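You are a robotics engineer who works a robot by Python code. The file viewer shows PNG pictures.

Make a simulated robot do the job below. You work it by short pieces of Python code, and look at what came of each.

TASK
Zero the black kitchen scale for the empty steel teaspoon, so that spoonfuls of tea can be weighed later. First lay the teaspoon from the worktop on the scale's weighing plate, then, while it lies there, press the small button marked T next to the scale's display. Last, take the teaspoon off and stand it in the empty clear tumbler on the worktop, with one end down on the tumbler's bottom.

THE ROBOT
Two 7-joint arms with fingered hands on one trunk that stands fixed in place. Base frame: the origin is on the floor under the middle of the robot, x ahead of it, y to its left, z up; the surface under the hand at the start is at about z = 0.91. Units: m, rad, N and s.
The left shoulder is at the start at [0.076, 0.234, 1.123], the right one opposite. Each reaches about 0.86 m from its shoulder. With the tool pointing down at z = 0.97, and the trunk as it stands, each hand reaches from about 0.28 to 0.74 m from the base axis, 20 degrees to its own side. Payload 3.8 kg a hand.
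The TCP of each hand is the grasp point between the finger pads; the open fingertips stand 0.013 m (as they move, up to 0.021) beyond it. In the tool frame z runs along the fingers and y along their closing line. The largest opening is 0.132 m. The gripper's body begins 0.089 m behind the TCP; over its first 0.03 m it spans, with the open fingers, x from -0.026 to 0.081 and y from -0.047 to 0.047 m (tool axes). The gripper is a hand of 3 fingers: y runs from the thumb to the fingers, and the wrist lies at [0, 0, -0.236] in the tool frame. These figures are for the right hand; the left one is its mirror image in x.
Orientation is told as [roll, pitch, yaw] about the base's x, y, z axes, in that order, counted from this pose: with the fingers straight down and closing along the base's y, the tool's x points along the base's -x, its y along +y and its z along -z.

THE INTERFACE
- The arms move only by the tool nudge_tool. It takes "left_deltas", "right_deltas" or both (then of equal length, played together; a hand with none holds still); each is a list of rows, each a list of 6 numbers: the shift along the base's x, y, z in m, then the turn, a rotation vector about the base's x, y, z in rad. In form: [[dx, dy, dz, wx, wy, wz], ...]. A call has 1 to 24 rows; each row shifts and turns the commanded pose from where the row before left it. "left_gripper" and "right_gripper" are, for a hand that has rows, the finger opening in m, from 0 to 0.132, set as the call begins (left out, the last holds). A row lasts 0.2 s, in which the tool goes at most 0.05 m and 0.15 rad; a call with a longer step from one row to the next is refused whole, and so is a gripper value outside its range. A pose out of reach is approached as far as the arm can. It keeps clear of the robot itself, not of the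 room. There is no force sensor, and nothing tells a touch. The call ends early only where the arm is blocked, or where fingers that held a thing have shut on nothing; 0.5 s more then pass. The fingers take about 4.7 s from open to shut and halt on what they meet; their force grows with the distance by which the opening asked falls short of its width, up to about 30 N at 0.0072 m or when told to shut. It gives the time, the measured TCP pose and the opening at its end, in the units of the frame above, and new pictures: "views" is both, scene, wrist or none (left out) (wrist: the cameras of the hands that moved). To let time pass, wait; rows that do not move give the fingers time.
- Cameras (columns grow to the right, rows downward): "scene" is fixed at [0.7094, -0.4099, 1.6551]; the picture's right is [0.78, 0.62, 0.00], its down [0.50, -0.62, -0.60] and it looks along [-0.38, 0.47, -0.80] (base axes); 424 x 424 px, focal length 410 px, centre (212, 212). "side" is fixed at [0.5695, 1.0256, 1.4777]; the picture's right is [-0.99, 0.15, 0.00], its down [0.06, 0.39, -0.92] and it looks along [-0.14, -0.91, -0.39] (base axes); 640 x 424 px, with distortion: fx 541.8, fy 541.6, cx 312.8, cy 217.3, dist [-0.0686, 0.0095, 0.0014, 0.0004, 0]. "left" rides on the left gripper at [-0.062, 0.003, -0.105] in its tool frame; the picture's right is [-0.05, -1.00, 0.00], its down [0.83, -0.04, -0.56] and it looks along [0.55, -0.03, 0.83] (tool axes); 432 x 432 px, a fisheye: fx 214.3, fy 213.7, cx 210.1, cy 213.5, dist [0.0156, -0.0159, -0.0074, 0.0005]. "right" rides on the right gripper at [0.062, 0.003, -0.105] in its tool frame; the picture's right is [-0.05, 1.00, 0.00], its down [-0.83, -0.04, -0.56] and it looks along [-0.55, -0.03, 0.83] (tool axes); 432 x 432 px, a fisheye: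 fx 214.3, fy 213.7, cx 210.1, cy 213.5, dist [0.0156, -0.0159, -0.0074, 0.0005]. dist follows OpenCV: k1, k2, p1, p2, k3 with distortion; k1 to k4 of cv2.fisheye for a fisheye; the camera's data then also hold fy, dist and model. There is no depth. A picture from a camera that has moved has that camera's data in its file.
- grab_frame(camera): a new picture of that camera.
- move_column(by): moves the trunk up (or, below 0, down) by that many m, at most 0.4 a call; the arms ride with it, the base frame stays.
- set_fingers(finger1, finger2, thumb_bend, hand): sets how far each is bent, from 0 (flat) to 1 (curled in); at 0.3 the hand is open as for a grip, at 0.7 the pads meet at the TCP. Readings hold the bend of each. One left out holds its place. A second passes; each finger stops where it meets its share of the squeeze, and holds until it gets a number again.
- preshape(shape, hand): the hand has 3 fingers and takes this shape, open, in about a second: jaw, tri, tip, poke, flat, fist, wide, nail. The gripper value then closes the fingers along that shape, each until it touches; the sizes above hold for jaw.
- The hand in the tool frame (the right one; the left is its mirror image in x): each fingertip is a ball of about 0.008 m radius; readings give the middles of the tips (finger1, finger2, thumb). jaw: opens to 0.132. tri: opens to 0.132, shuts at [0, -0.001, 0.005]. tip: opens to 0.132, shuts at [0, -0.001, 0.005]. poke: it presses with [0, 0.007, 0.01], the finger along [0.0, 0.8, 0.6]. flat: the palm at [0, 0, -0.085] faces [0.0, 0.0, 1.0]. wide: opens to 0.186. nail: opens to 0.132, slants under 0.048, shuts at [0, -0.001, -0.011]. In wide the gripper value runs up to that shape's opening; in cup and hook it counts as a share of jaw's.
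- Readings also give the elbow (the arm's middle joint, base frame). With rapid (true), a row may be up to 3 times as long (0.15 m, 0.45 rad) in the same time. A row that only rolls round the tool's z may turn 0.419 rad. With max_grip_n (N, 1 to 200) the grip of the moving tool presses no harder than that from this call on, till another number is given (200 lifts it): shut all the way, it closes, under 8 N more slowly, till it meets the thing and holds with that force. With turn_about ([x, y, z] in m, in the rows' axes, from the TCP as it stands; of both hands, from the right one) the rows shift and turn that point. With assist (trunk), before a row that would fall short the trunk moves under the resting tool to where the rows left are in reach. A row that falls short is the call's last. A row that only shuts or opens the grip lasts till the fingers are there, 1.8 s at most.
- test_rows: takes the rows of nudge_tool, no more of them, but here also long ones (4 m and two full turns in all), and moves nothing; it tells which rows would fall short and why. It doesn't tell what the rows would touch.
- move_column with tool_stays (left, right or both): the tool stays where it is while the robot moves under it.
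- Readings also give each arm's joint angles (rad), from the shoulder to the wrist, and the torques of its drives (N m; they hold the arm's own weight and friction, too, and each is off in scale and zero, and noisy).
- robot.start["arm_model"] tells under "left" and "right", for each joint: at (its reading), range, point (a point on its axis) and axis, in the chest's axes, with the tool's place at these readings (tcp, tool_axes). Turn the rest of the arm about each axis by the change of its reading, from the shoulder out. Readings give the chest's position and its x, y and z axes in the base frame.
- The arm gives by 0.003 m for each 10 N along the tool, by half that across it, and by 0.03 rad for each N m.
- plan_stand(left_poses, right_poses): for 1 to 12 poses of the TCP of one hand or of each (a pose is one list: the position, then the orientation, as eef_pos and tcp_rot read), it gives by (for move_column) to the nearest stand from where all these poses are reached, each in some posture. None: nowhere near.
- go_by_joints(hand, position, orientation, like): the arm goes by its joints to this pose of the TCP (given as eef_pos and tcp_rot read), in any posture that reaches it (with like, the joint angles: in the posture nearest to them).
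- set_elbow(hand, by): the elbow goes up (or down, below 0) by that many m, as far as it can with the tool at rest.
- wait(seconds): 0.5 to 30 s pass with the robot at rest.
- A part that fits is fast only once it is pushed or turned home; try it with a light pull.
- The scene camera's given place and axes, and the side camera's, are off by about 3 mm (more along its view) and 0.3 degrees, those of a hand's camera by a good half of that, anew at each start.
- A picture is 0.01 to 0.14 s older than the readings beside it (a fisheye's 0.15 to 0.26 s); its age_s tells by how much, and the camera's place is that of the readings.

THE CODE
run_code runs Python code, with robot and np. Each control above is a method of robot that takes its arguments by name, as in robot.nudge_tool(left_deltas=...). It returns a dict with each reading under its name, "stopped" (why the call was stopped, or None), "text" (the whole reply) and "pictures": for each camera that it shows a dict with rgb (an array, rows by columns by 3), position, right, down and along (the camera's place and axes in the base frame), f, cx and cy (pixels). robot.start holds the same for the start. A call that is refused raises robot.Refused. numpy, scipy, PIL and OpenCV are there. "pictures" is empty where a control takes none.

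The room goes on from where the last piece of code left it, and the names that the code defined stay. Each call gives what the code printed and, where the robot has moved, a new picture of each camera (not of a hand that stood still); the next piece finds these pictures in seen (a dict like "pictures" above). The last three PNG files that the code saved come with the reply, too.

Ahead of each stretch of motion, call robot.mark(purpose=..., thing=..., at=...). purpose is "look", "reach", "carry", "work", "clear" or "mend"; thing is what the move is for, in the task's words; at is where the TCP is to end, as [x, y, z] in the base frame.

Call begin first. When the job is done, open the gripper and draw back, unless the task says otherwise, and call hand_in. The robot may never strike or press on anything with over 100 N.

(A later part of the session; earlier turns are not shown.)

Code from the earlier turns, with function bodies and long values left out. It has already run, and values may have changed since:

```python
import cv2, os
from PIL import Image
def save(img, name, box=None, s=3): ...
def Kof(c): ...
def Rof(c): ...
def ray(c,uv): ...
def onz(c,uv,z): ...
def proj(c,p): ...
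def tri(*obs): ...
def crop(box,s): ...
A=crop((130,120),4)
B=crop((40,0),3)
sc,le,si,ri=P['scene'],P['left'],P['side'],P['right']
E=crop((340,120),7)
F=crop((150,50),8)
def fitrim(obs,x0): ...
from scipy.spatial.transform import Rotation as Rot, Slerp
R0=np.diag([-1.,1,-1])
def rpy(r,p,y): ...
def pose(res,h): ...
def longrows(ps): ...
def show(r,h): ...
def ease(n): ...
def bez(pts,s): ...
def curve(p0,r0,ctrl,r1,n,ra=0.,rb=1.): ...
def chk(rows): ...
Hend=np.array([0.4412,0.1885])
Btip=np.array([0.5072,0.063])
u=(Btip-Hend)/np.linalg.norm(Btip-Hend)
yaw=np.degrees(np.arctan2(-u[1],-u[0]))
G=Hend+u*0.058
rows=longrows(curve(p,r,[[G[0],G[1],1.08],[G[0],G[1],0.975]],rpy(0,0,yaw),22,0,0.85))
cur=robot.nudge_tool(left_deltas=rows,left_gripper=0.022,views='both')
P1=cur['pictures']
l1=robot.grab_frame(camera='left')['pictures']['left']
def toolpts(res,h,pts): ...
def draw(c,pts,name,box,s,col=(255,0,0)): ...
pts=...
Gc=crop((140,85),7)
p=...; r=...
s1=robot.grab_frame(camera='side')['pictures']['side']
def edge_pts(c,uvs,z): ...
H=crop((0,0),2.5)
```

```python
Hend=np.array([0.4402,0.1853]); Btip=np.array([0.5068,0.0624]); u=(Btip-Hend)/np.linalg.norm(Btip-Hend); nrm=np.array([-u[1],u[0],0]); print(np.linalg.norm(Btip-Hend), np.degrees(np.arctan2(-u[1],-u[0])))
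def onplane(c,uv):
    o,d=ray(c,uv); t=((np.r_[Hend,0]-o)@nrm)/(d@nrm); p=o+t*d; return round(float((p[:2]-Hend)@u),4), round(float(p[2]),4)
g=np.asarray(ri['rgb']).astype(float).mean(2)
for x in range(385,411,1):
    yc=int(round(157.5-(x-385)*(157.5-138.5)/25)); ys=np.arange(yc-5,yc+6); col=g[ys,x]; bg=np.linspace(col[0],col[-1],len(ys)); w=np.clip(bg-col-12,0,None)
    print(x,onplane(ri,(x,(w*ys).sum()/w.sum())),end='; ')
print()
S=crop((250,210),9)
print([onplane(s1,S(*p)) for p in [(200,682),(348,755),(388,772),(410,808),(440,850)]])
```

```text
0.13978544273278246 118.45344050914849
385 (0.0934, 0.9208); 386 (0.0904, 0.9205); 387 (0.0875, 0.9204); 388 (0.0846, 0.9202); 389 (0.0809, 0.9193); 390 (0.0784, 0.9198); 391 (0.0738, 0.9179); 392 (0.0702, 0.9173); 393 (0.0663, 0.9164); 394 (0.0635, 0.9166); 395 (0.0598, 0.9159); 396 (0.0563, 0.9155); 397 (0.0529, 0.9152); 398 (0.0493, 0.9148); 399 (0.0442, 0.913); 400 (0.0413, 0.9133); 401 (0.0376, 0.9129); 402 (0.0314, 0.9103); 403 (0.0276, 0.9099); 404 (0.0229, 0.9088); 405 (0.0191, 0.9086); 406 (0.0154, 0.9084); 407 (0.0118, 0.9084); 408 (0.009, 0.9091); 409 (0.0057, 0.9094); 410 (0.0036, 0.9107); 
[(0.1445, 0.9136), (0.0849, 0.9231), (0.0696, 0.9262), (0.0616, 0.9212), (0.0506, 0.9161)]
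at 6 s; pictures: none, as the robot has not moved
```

```python
for uv in [(765,50),(800,135),(850,200),(950,253)]:
    q=onz(l1,H(*uv),0.996); print('tea rim along/lateral',((q[:2]-Hend)@u).round(3),((q[:2]-Hend)@nrm[:2]).round(3))
G=Hend+u*0.033; yaw=118.3
robot.mark(purpose='reach',thing='steel teaspoon',at=[float(G[0]),float(G[1]),0.905])
p,r=pose(cur,'left')
rows=longrows(curve(p,r,[[G[0],G[1],0.955],[G[0],G[1],0.925],[G[0],G[1],0.9105]],rpy(0,0,yaw),9)); chk(rows)
cur=robot.nudge_tool(left_deltas=rows,views='wrist'); show(cur,'left'); l2=cur['pictures']['left']
print(G)
save(l2,'a.png',(130,90,300,320),5)
```

```text
tea rim along/lateral -0.041 0.034
tea rim along/lateral -0.026 0.04
tea rim along/lateral -0.017 0.051
tea rim along/lateral -0.015 0.076
rows 9 max step 0.0107 0.001
t 7.7 stopped None
  eef_pos [0.4574, 0.1557, 0.9094]
  tcp_rot [0.002, -0.003, 2.064]
  gripper_width 0.0215
  bend [0.69, 0.69, 0.53]
  fingertips [[-0.0119, 0.0198, -0.0115], [0.0122, 0.0194, -0.0114], [-0.0002, -0.0197, -0.012]]
  joint angles [2.007, 1.168, -1.503, 1.979, -1.395, 1.4, 1.719]
  joint torques [8.01, 1.37, 3.55, -0.55, -0.12, 0.03, -0.05]
  elbow [0.3308, 0.4209, 1.1932]
[0.4559 0.1563]
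at 8 s; pictures: scene, left, side, a.png
```

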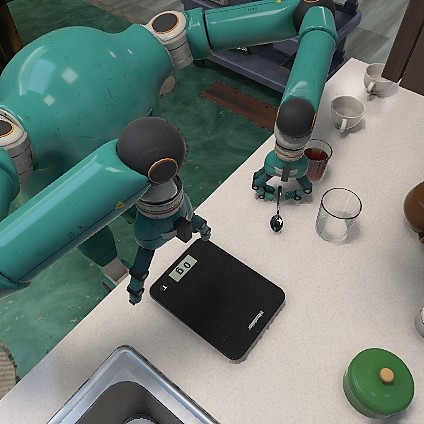

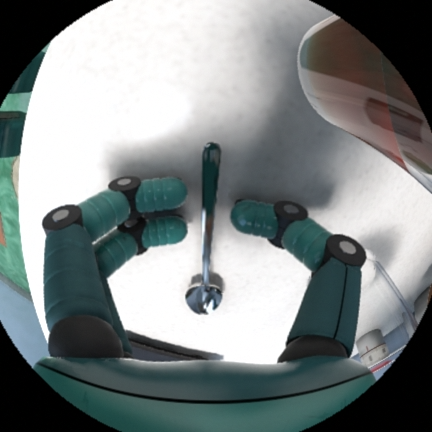

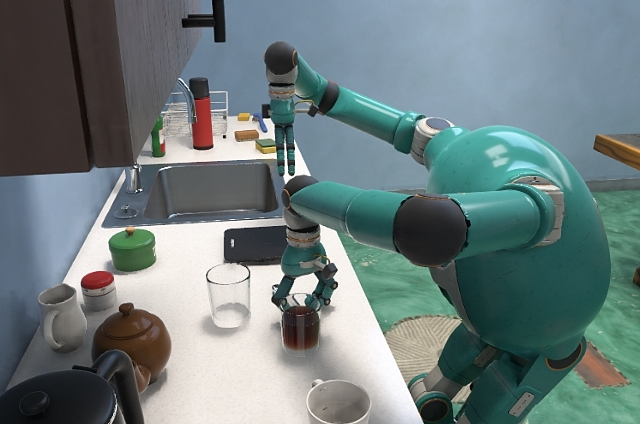

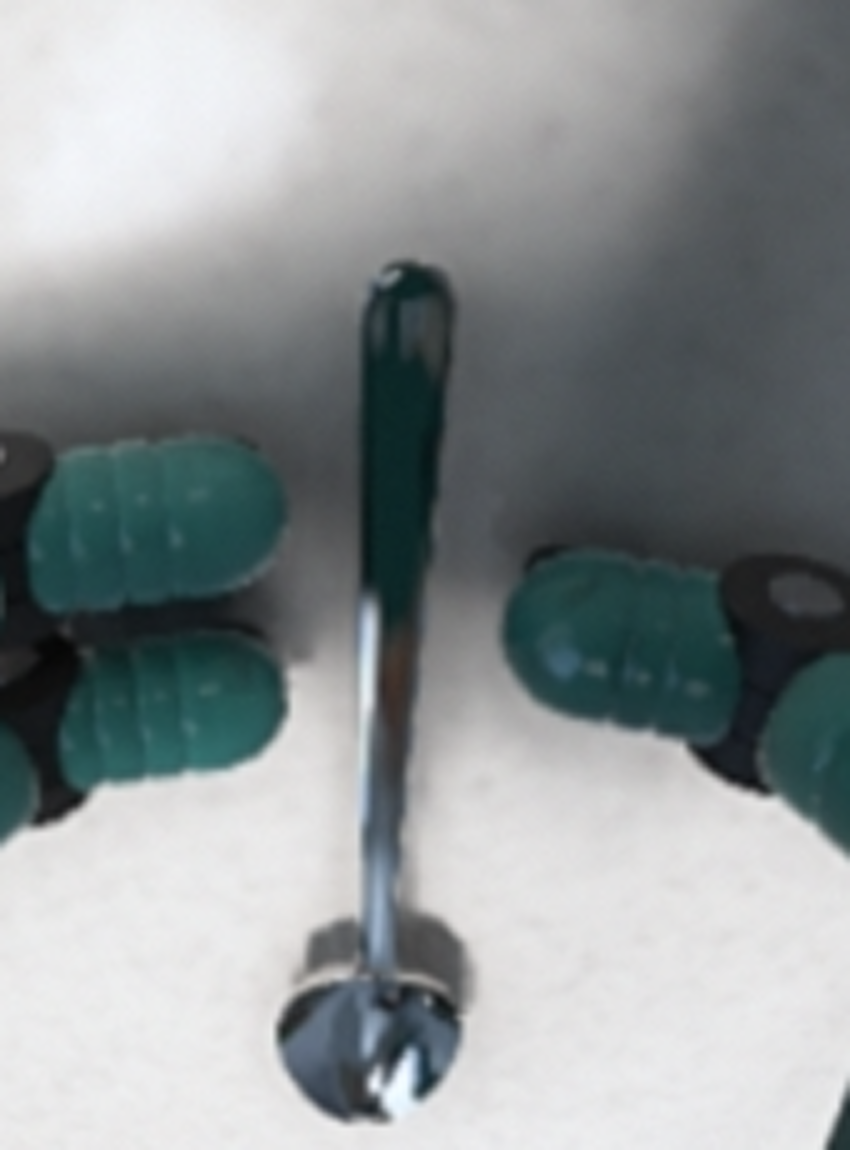

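```python
J=crop((130,90),5)
print(tri((l2,J(410,262)),(l1,Gc(508,64)),(ri,E(494,130))),tri((l2,J(366,1121)),(l1,Gc(465,1117))))
cmdL=np.array([0.4573,0.1568,0.9096])
cur=robot.nudge_tool(left_deltas=[[0,0,-0.002,0,0,0]]*2); show(cur,'left'); cmdL[2]-=0.004; print(cmdL)
```

```text
(array([0.4404, 0.1851, 0.9085]), [0.0008, 0.0006, 0.0003]) (array([0.505 , 0.0658, 0.9233]), [0.0003, 0.0003])
t 8.3 stopped None
  eef_pos [0.4555, 0.1561, 0.9062]
  tcp_rot [0.0, -0.001, 2.064]
  gripper_width 0.0215
  bend [0.69, 0.69, 0.53]
  fingertips [[-0.0119, 0.0198, -0.0115], [0.0122, 0.0194, -0.0114], [-0.0002, -0.0197, -0.012]]
  joint angles [2.002, 1.169, -1.504, 1.983, -1.401, 1.395, 1.719]
  joint torques [6.84, 1.66, 3.62, -1.36, -0.12, 0.01, -0.19]
  elbow [0.3323, 0.4254, 1.1931]
[0.4573 0.1568 0.9056]
at 8 s; pictures: scene, side
```

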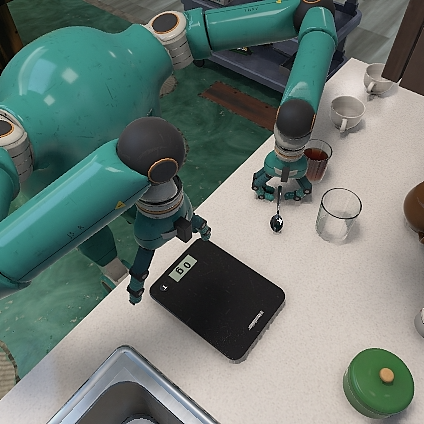

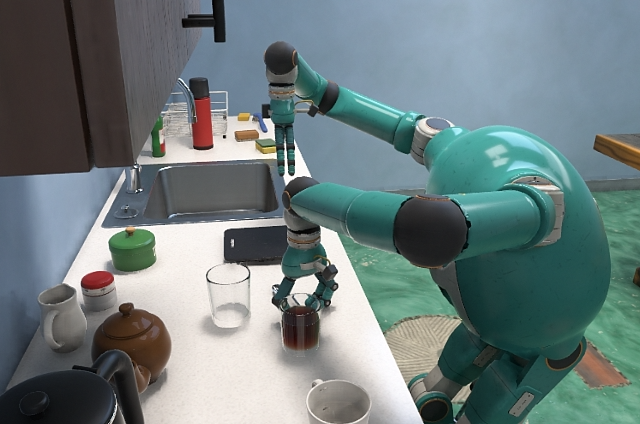

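```python
cur=robot.nudge_tool(left_deltas=[[0,0,-0.0022,0,0,0]],views='wrist'); show(cur,'left'); cmdL[2]-=0.0022; print(cmdL)
save(cur['pictures']['left'],'a.png',(130,130,300,270),6)
```

```text
t 8.9 stopped None
  eef_pos [0.4554, 0.156, 0.9059]
  tcp_rot [0.0, -0.001, 2.064]
  gripper_width 0.0221
  bend [0.69, 0.69, 0.52]
  fingertips [[-0.0119, 0.0198, -0.0115], [0.0122, 0.0194, -0.0114], [-0.0002, -0.0197, -0.012]]
  joint angles [2.0, 1.169, -1.504, 1.983, -1.403, 1.393, 1.721]
  joint torques [6.9, 1.41, 2.79, -0.75, -0.07, -0.11, -0.18]
  elbow [0.3303, 0.4251, 1.1898]
[0.4573 0.1568 0.9034]
at 9 s; pictures: scene, side, a.png
```

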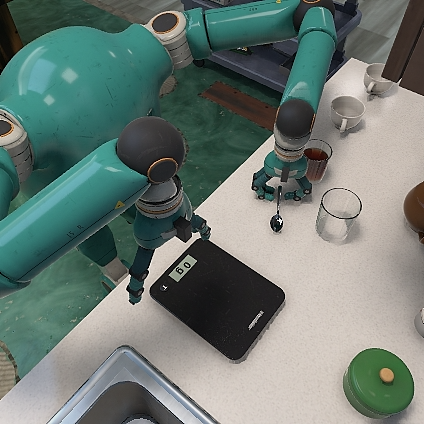

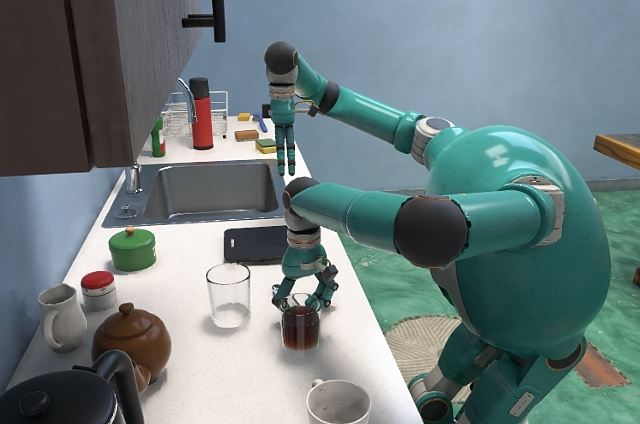

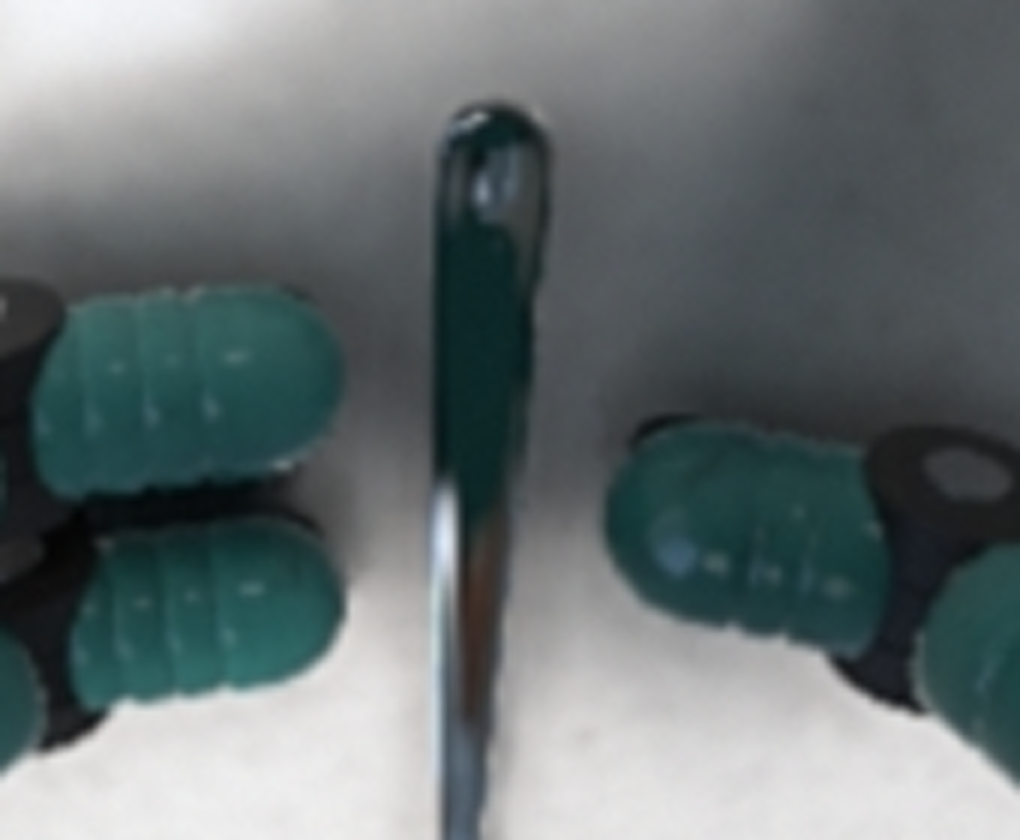

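```python
cur=robot.nudge_tool(left_deltas=[[0,0,0,0,0,0]],left_gripper=0.0,max_grip_n=5,views='wrist'); show(cur,'left')
save(cur['pictures']['left'],'a.png',(130,130,300,330),5)
```

```text
t 10.6 stopped None
  eef_pos [0.4563, 0.156, 0.9069]
  tcp_rot [-0.001, 0.0, 2.064]
  gripper_width 0.0079
  bend [0.72, 0.75, 0.89]
  fingertips [[-0.0121, 0.0138, -0.0106], [0.0125, 0.0077, -0.0117], [0.0004, -0.0106, -0.0134]]
  joint angles [2.0, 1.169, -1.504, 1.983, -1.403, 1.393, 1.721]
  joint torques [6.41, 1.35, 2.84, -1.54, -0.19, 0.16, -0.05]
  elbow [0.3313, 0.4219, 1.1919]
at 11 s; pictures: scene, left, side, a.png
```

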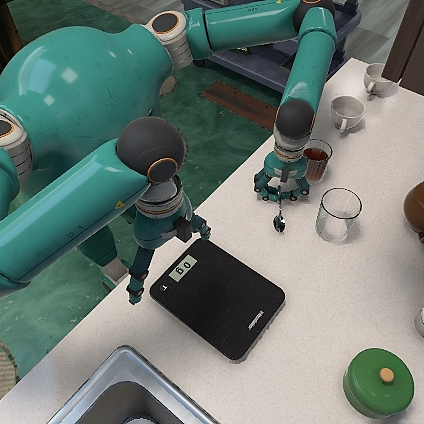

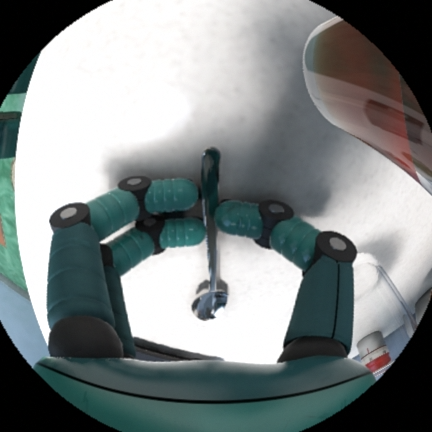

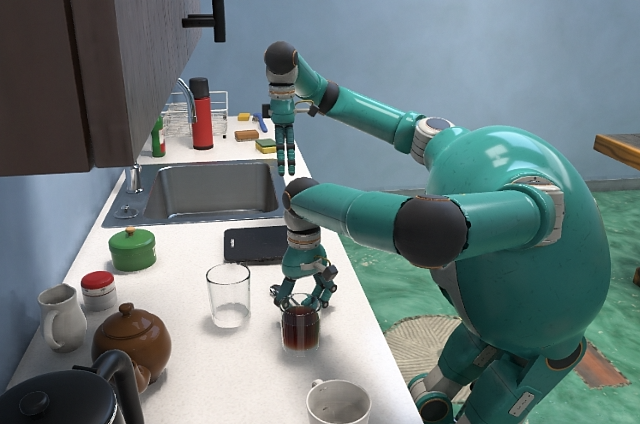

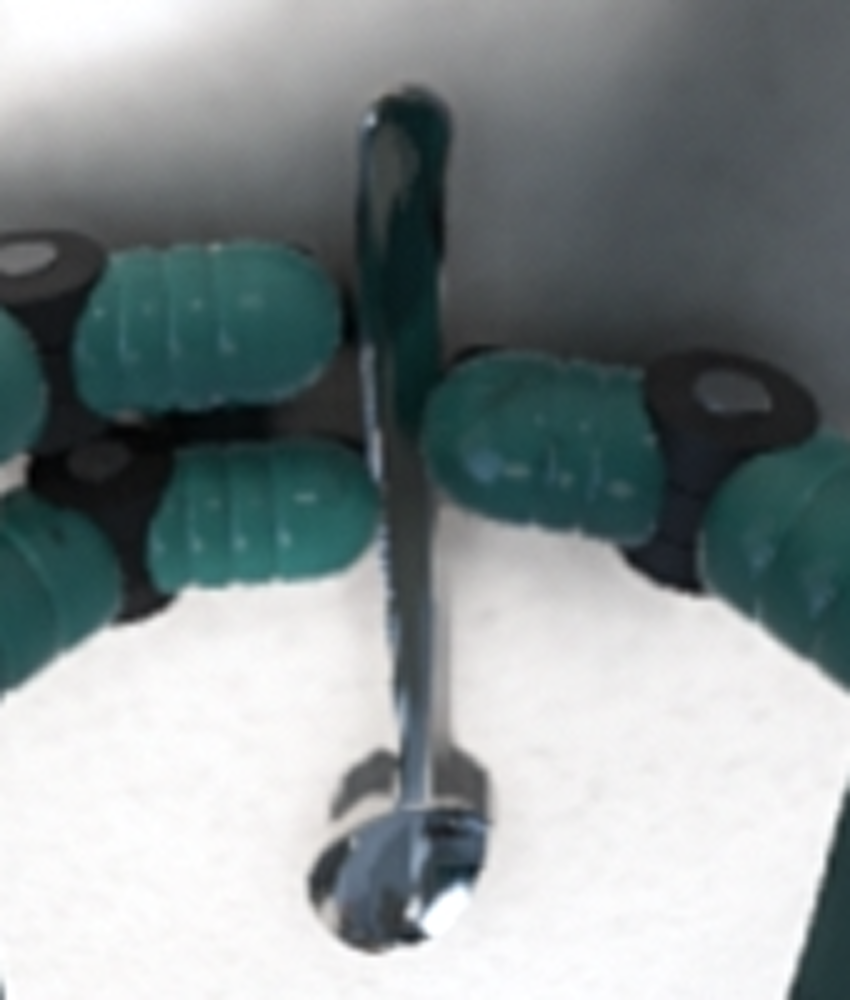

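```python
robot.mark(purpose='carry',thing='steel teaspoon',at=[0.54,-0.105,0.928])
cur=robot.nudge_tool(left_deltas=[[0,0,d,0,0,0] for d in (0.003,0.004,0.008,0.008)],views='wrist'); show(cur,'left'); cmdL[2]+=0.023
l3=cur['pictures']['left']
save(l3,'a.png',(130,130,300,330),5)
save(robot.grab_frame(camera='side')['pictures']['side'],'b.png',(250,230,350,330),9)
save(robot.grab_frame(camera='right')['pictures']['right'],'c.png',(345,105,432,195),10)
```

```text
t 11.9 stopped None
  eef_pos [0.4576, 0.156, 0.9282]
  tcp_rot [-0.001, 0.0, 2.064]
  gripper_width 0.0042
  bend [0.73, 0.75, 0.89]
  fingertips [[-0.0126, 0.0122, -0.0123], [0.0118, 0.006, -0.0125], [-0.0003, -0.0098, -0.0131]]
  joint angles [2.068, 1.189, -1.515, 1.981, -1.349, 1.414, 1.707]
  joint torques [8.51, 1.26, 3.89, -1.91, 0.02, 0.18, -0.15]
  elbow [0.3253, 0.4247, 1.2054]
at 12 s; pictures: scene, left, side, a.png, b.png, c.png
```

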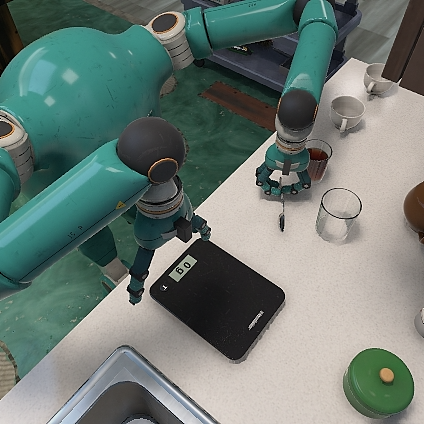

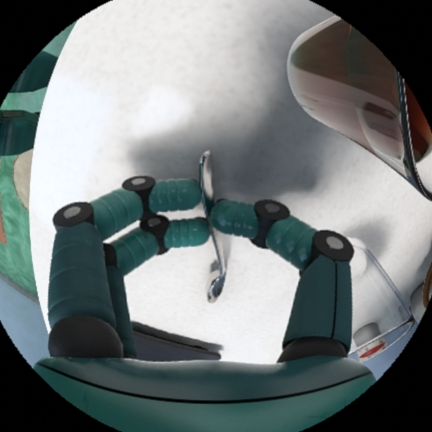

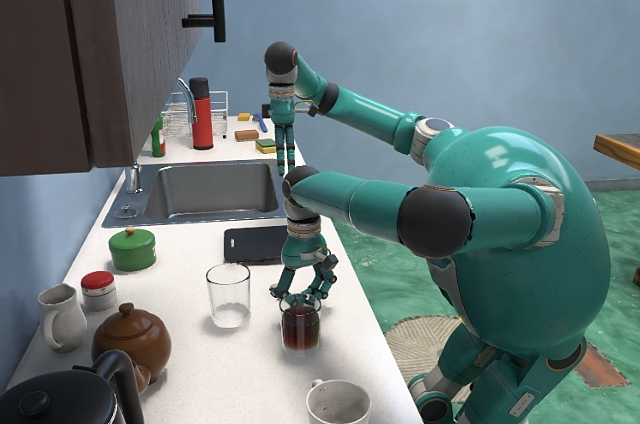

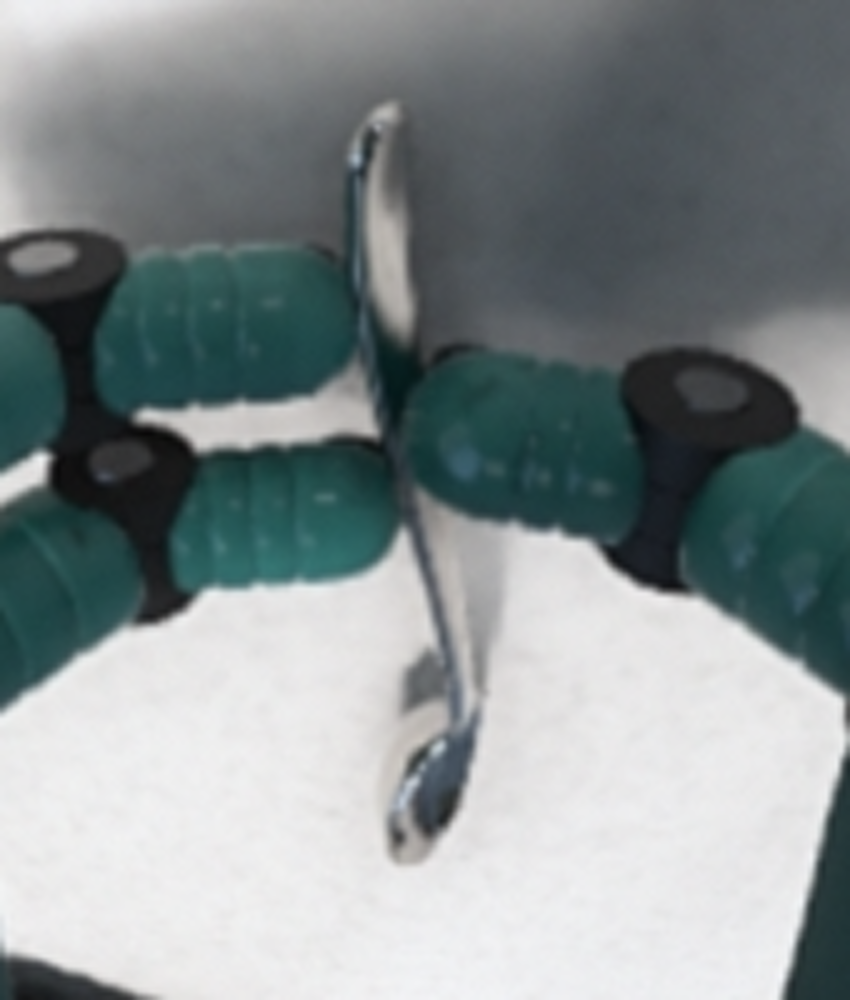

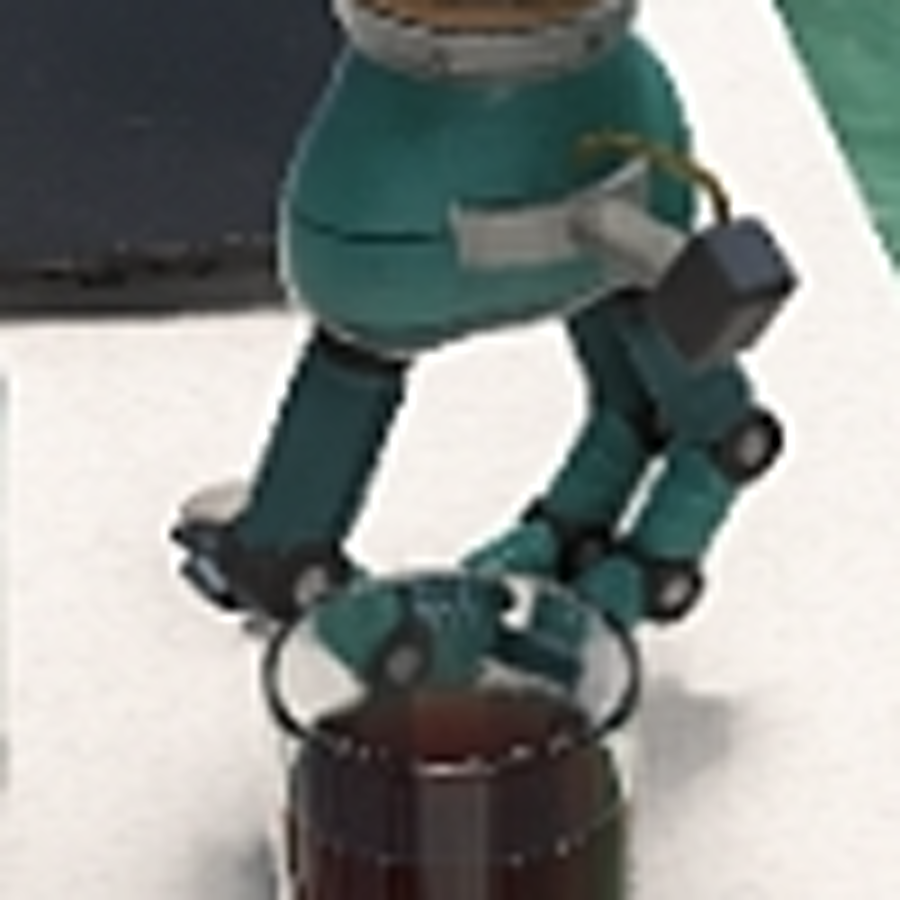

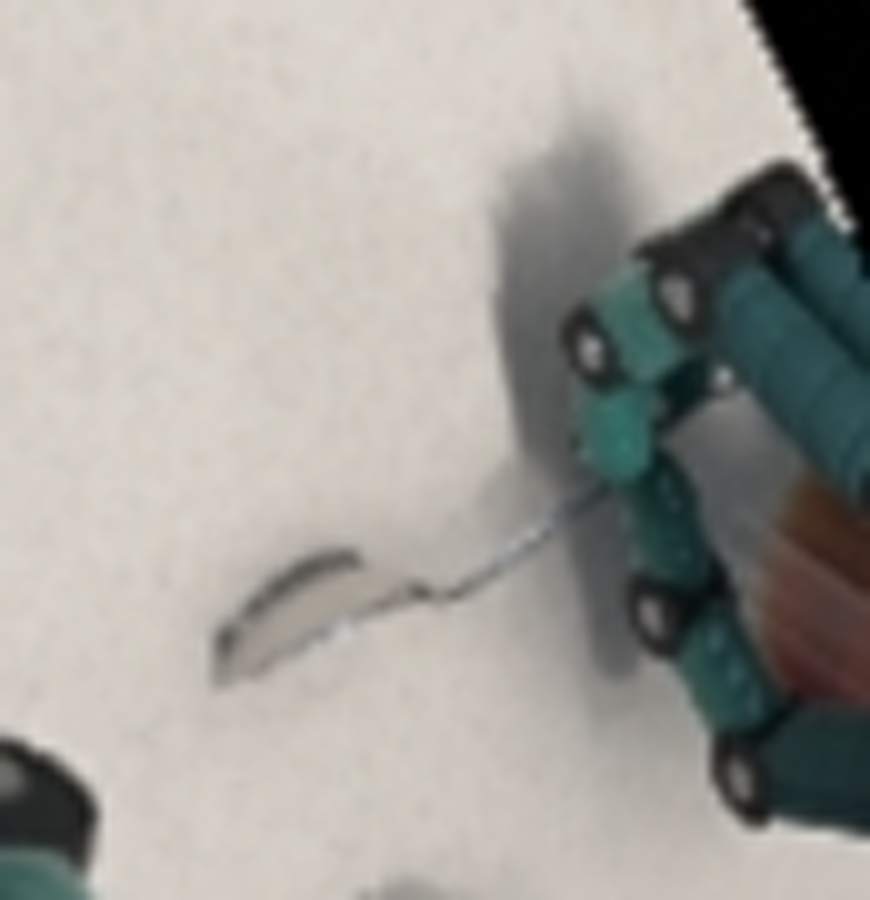

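```python
def gf(n): return robot.grab_frame(camera=n)['pictures'][n]
def intool(res,h,q):
    p,r=pose(res,h); return (r.as_matrix()@R0).T@(np.array(q)-p)
r3=gf('right'); c3=gf('scene'); l3b=gf('left')
K=crop((130,130),5); L=crop((345,105),10)
for n,a,b in [('tip',(412,864),(218,686)),('neck',(468,715),(440,598)),('end',(392,102),(722,375))]:
    q=tri((l3,K(*a)),(r3,L(*b))); print(n,q,intool(cur,'left',q[0]),proj(c3,q[0]))
save(c3,'a.png',(240,150,330,245),9); save(l3b,'b.png',(130,130,300,330),5)
```

```text
tip (array([0.5161, 0.063 , 0.9227]), [0.0001, 0.0001]) [ 0.1097 -0.0075  0.0055] [278.6502 235.7447]
neck (array([0.4954, 0.1104, 0.9285]), [0.0013, 0.0013]) [ 0.0581 -0.0117 -0.0003] [282.766  215.4608]
end (array([0.4404, 0.1827, 0.9306]), [0.0004, 0.0004]) [-0.0317  0.0025 -0.0024] [279.6963 183.7222]
at 12 s; pictures: a.png, b.png
```

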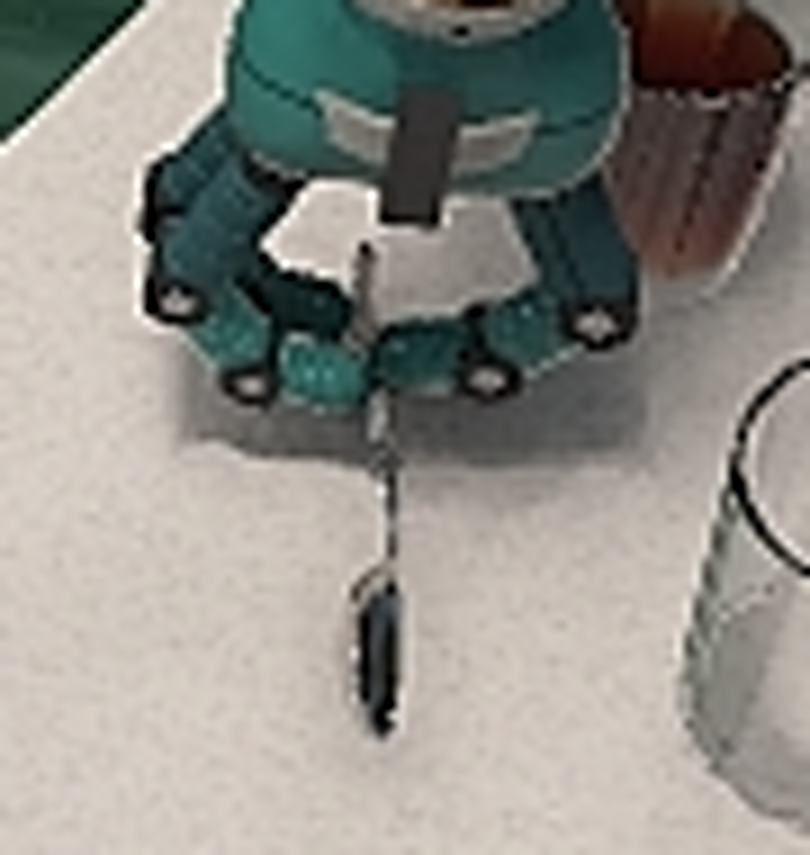

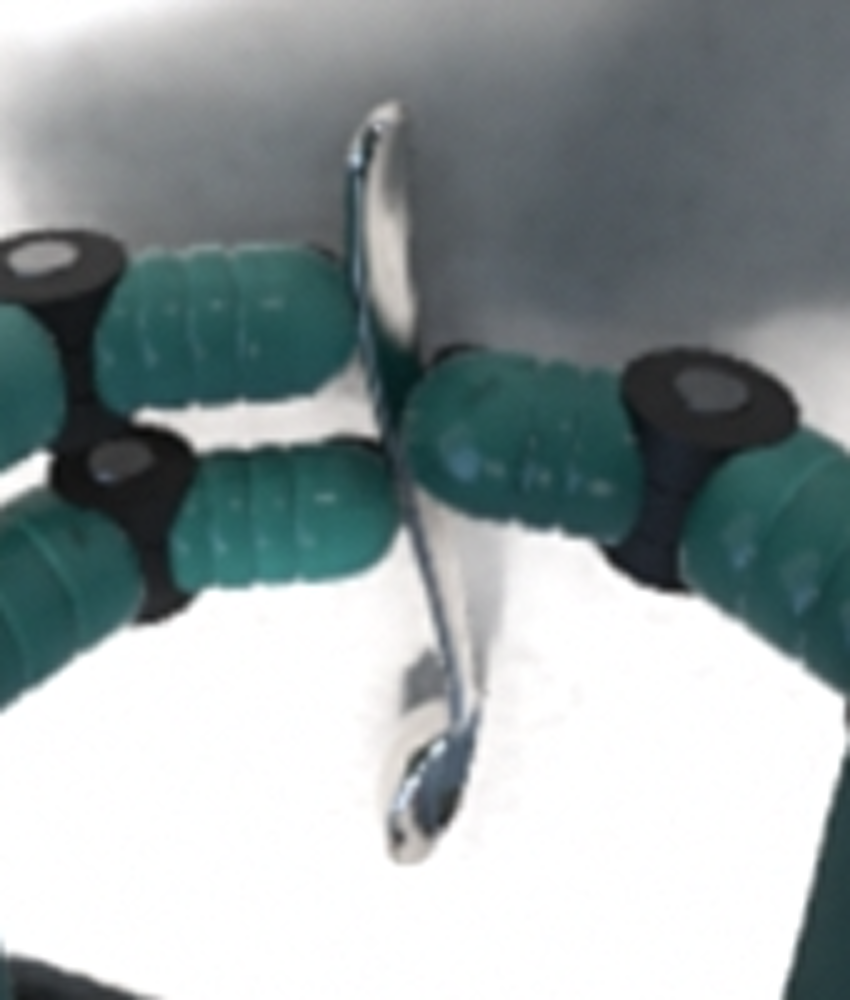

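```python
cur=robot.nudge_tool(left_deltas=[[0,0,d,0,0,0] for d in (0.005,0.006)],views='wrist'); show(cur,'left'); cmdL[2]+=0.011
l4=gf('left'); r4=gf('right')
save(l4,'a.png',(130,130,300,330),5)
save(r4,'c.png',(345,105,432,195),10)
```

```text
t 12.8 stopped None
  eef_pos [0.4566, 0.158, 0.9382]
  tcp_rot [-0.001, 0.0, 2.064]
  gripper_width 0.0024
  bend [0.73, 0.76, 0.89]
  fingertips [[-0.0126, 0.0122, -0.0123], [0.0123, 0.0056, -0.0117], [-0.0002, -0.009, -0.0127]]
  joint angles [2.082, 1.194, -1.503, 1.976, -1.33, 1.435, 1.702]
  joint torques [7.66, 1.33, 3.83, -1.85, -0.05, 0.04, -0.14]
  elbow [0.3231, 0.4207, 1.2049]
at 13 s; pictures: scene, left, side, a.png, c.png
```

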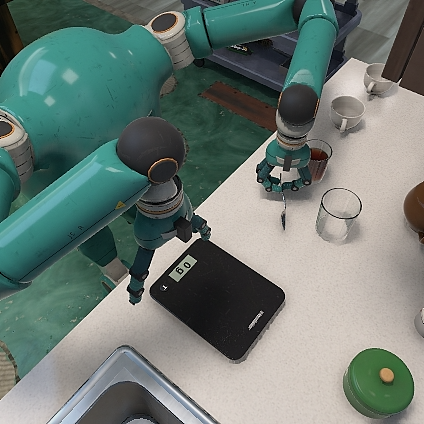

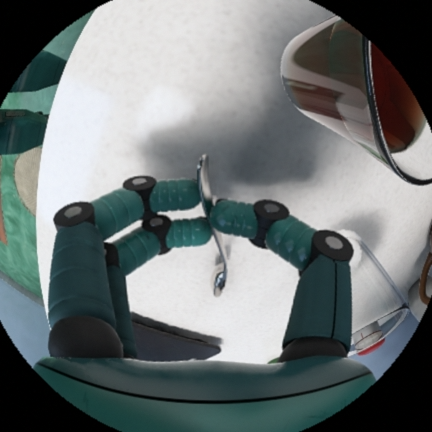

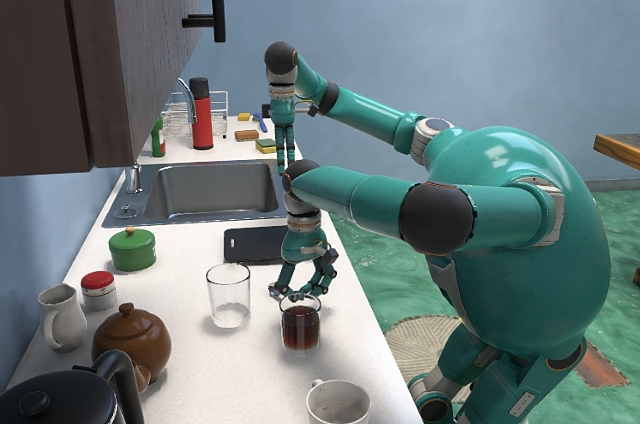

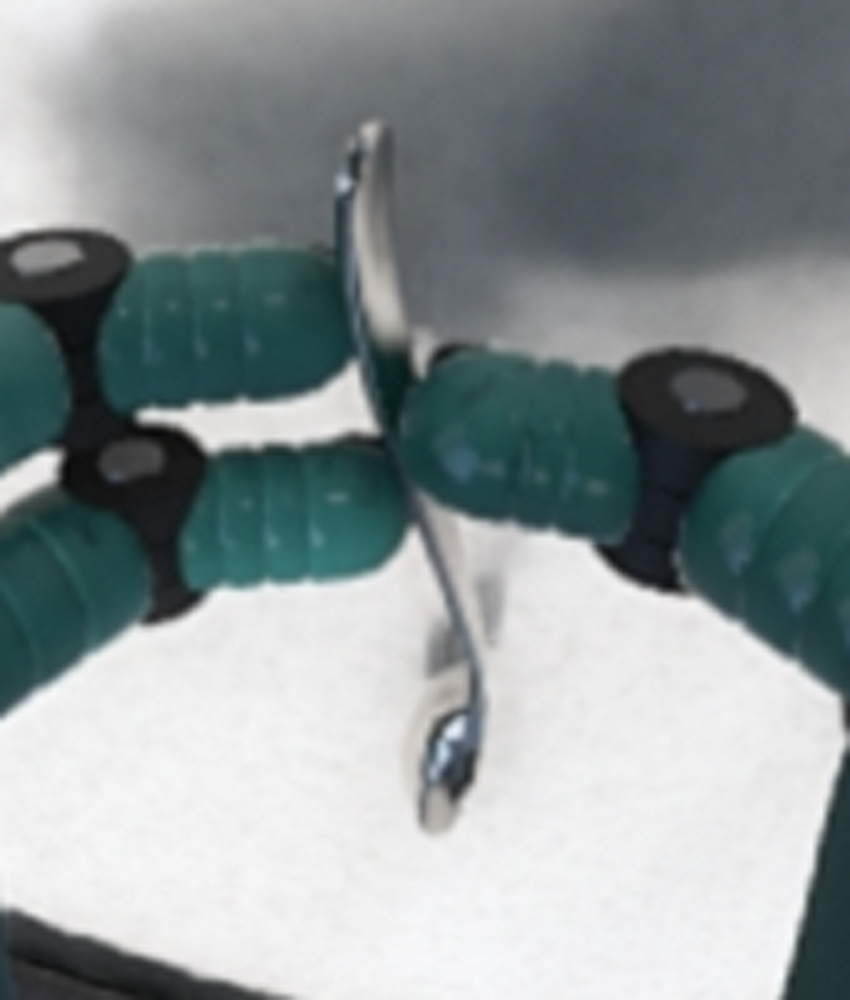

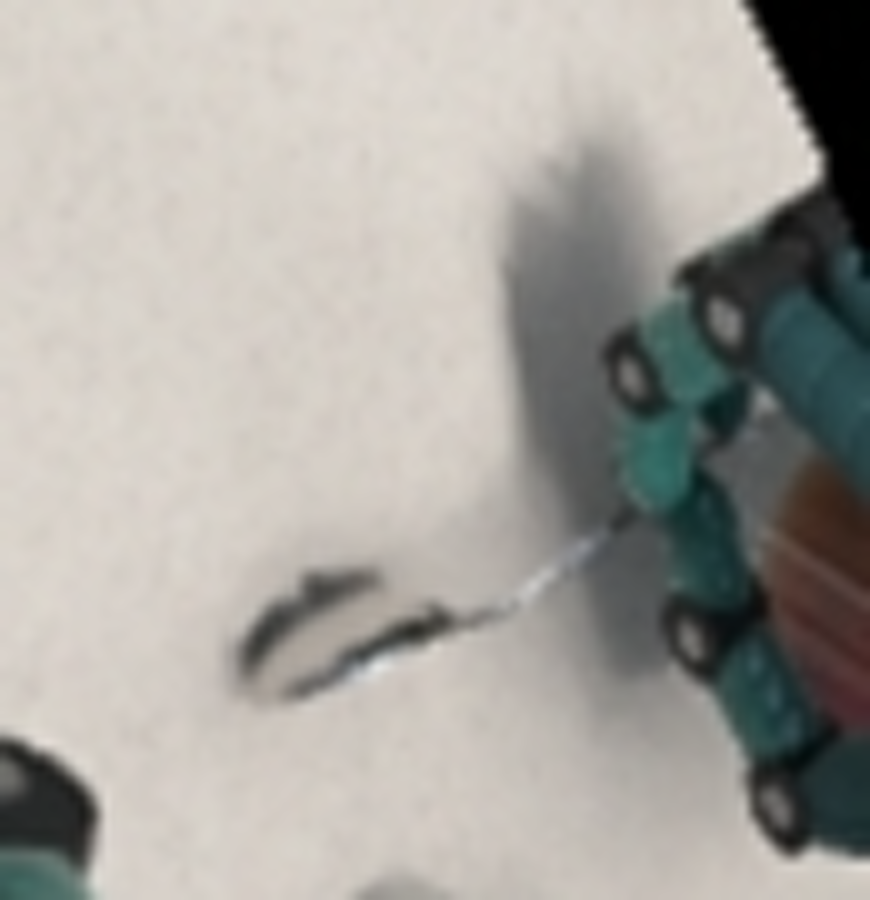

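```python
for n,a,b in [('tip',(436,832),(255,703)),('neck',(478,700),(480,618)),('end',(373,121),(765,405))]:
    q=tri((l4,K(*a)),(r4,L(*b))); print(n,q,intool(cur,'left',q[0]))
c4=gf('scene'); s4=gf('side')
save(c4,'a.png',(240,150,330,245),9); save(s4,'b.png',(250,230,350,330),9); save(l4,'c.png',(170,145,250,255),10)
print(cur['text'])
```

```text
tip (array([0.5172, 0.0682, 0.9279]), [0.0006, 0.0006]) [ 0.1078 -0.0108  0.0103]
neck (array([0.4951, 0.1127, 0.9375]), [0.0014, 0.0014]) [ 0.0581 -0.0125  0.0007]
end (array([0.4402, 0.1809, 0.9446]), [0.0015, 0.0015]) [-0.028   0.0036 -0.0064]
time_s: 12.8
left_eef_pos: [0.4566, 0.158, 0.9382]
left_tcp_rot: [-0.001, 0.0, 2.064]
left_gripper_width: 0.0024
left_shape: nail
left_bend: [0.73, 0.76, 0.89]
left_fingertips: [[-0.0126, 0.0122, -0.0123], [0.0123, 0.0056, -0.0117], [-0.0002, -0.009, -0.0127]]
left_joint angles: [2.082, 1.194, -1.503, 1.976, -1.33, 1.435, 1.702]
left_joint torques: [7.66, 1.33, 3.83, -1.85, -0.05, 0.04, -0.14]
left_elbow: [0.3231, 0.4207, 1.2049]
right_eef_pos: [0.4588, -0.2006, 1.1007]
right_tcp_rot: [0.001, 0.0, -0.001]
right_gripper_width: 0.1319
right_shape: jaw
right_bend: [0.3, 0.3, 0.3]
right_fingertips: [[0.0126, 0.0737, 0.0051], [-0.0123, 0.0736, 0.0052], [0.0001, -0.0751, 0.0046]]
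right_joint angles: [1.981, 1.192, -0.887, 1.763, 1.906, -2.009, -0.431]
right_joint torques: [13.36, 5.04, 3.39, -1.32, 0.12, -0.07, 0.09]
right_elbow: [0.3201, -0.4275, 1.2]
left joints allow a turn about the tool's z of: [4.712, -1.222]
trunk travel left (down, up): [-0.409, 0.073]
chest position: [0.0295, 0.0001, 1.1104]
chest axes: [[0.9224, 0.0, -0.3863], [0.0, 1.0, 0.0], [0.3863, 0.0, 0.9224]]
at 13 s; pictures: a.png, b.png, c.png
```

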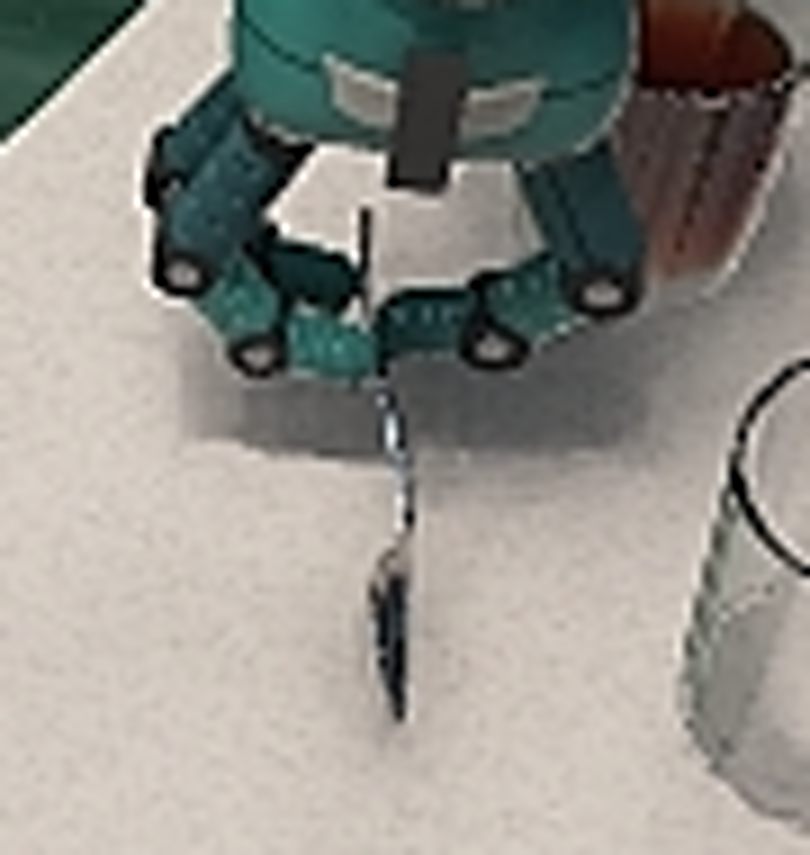

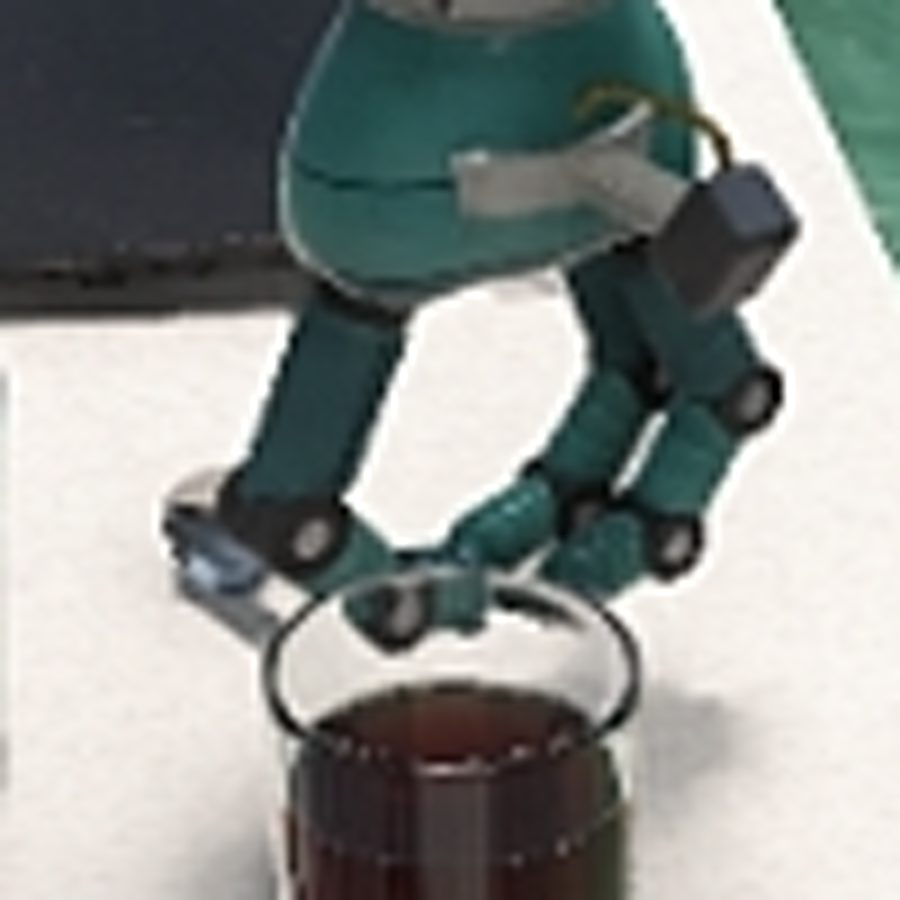

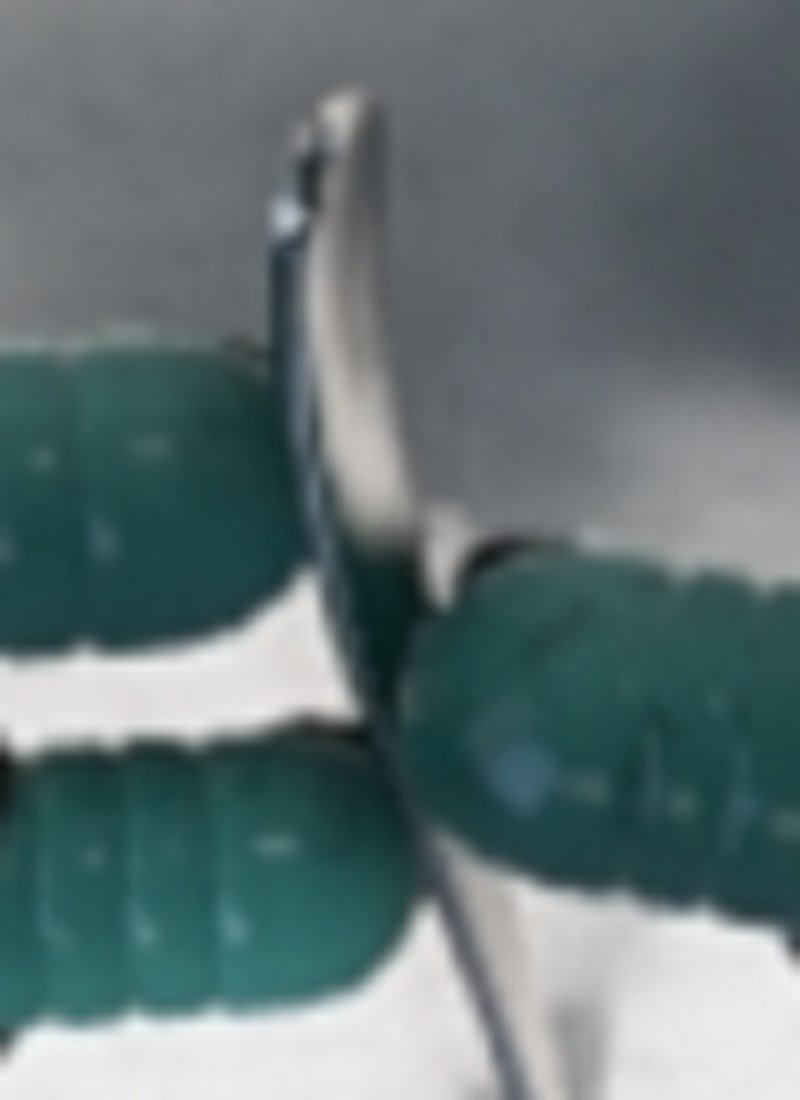

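```python
robot.mark(purpose='reach',thing='button marked T',at=[0.4125,-0.194,0.945])
cur=robot.preshape(shape='poke',hand='right'); show(cur,'right'); show(cur,'left')
l5=gf('left'); r5=gf('right')
save(l5,'a.png',(130,130,300,330),5); save(r5,'b.png',None,2); save(gf('scene'),'c.png',(110,180,240,320),6)
```

```text
t 14.4 stopped None
  eef_pos [0.4588, -0.2005, 1.1007]
  tcp_rot [0.001, 0.0, -0.001]
  gripper_width 0.0
  bend [0.73, 0.73, 1.0]
  fingertips [[0.0118, 0.0144, -0.019], [-0.0116, 0.015, -0.0189], [0.0007, 0.0256, -0.0153]]
  joint angles [1.981, 1.192, -0.887, 1.763, 1.906, -2.009, -0.431]
  joint torques [13.14, 4.14, 3.84, -1.21, 0.05, -0.04, 0.08]
  elbow [0.3201, -0.4275, 1.2]
t 14.4 stopped None
  eef_pos [0.4566, 0.1579, 0.9379]
  tcp_rot [-0.001, -0.001, 2.064]
  gripper_width 0.0023
  bend [0.73, 0.76, 0.89]
  fingertips [[-0.0119, 0.0113, -0.0105], [0.0123, 0.0056, -0.0117], [-0.0002, -0.009, -0.0127]]
  joint angles [2.082, 1.192, -1.503, 1.976, -1.33, 1.435, 1.702]
  joint torques [8.51, 1.45, 4.16, -1.62, 0.0, 0.01, -0.08]
  elbow [0.3231, 0.4207, 1.2049]
at 14 s; pictures: scene, right, side, a.png, b.png, c.png
```

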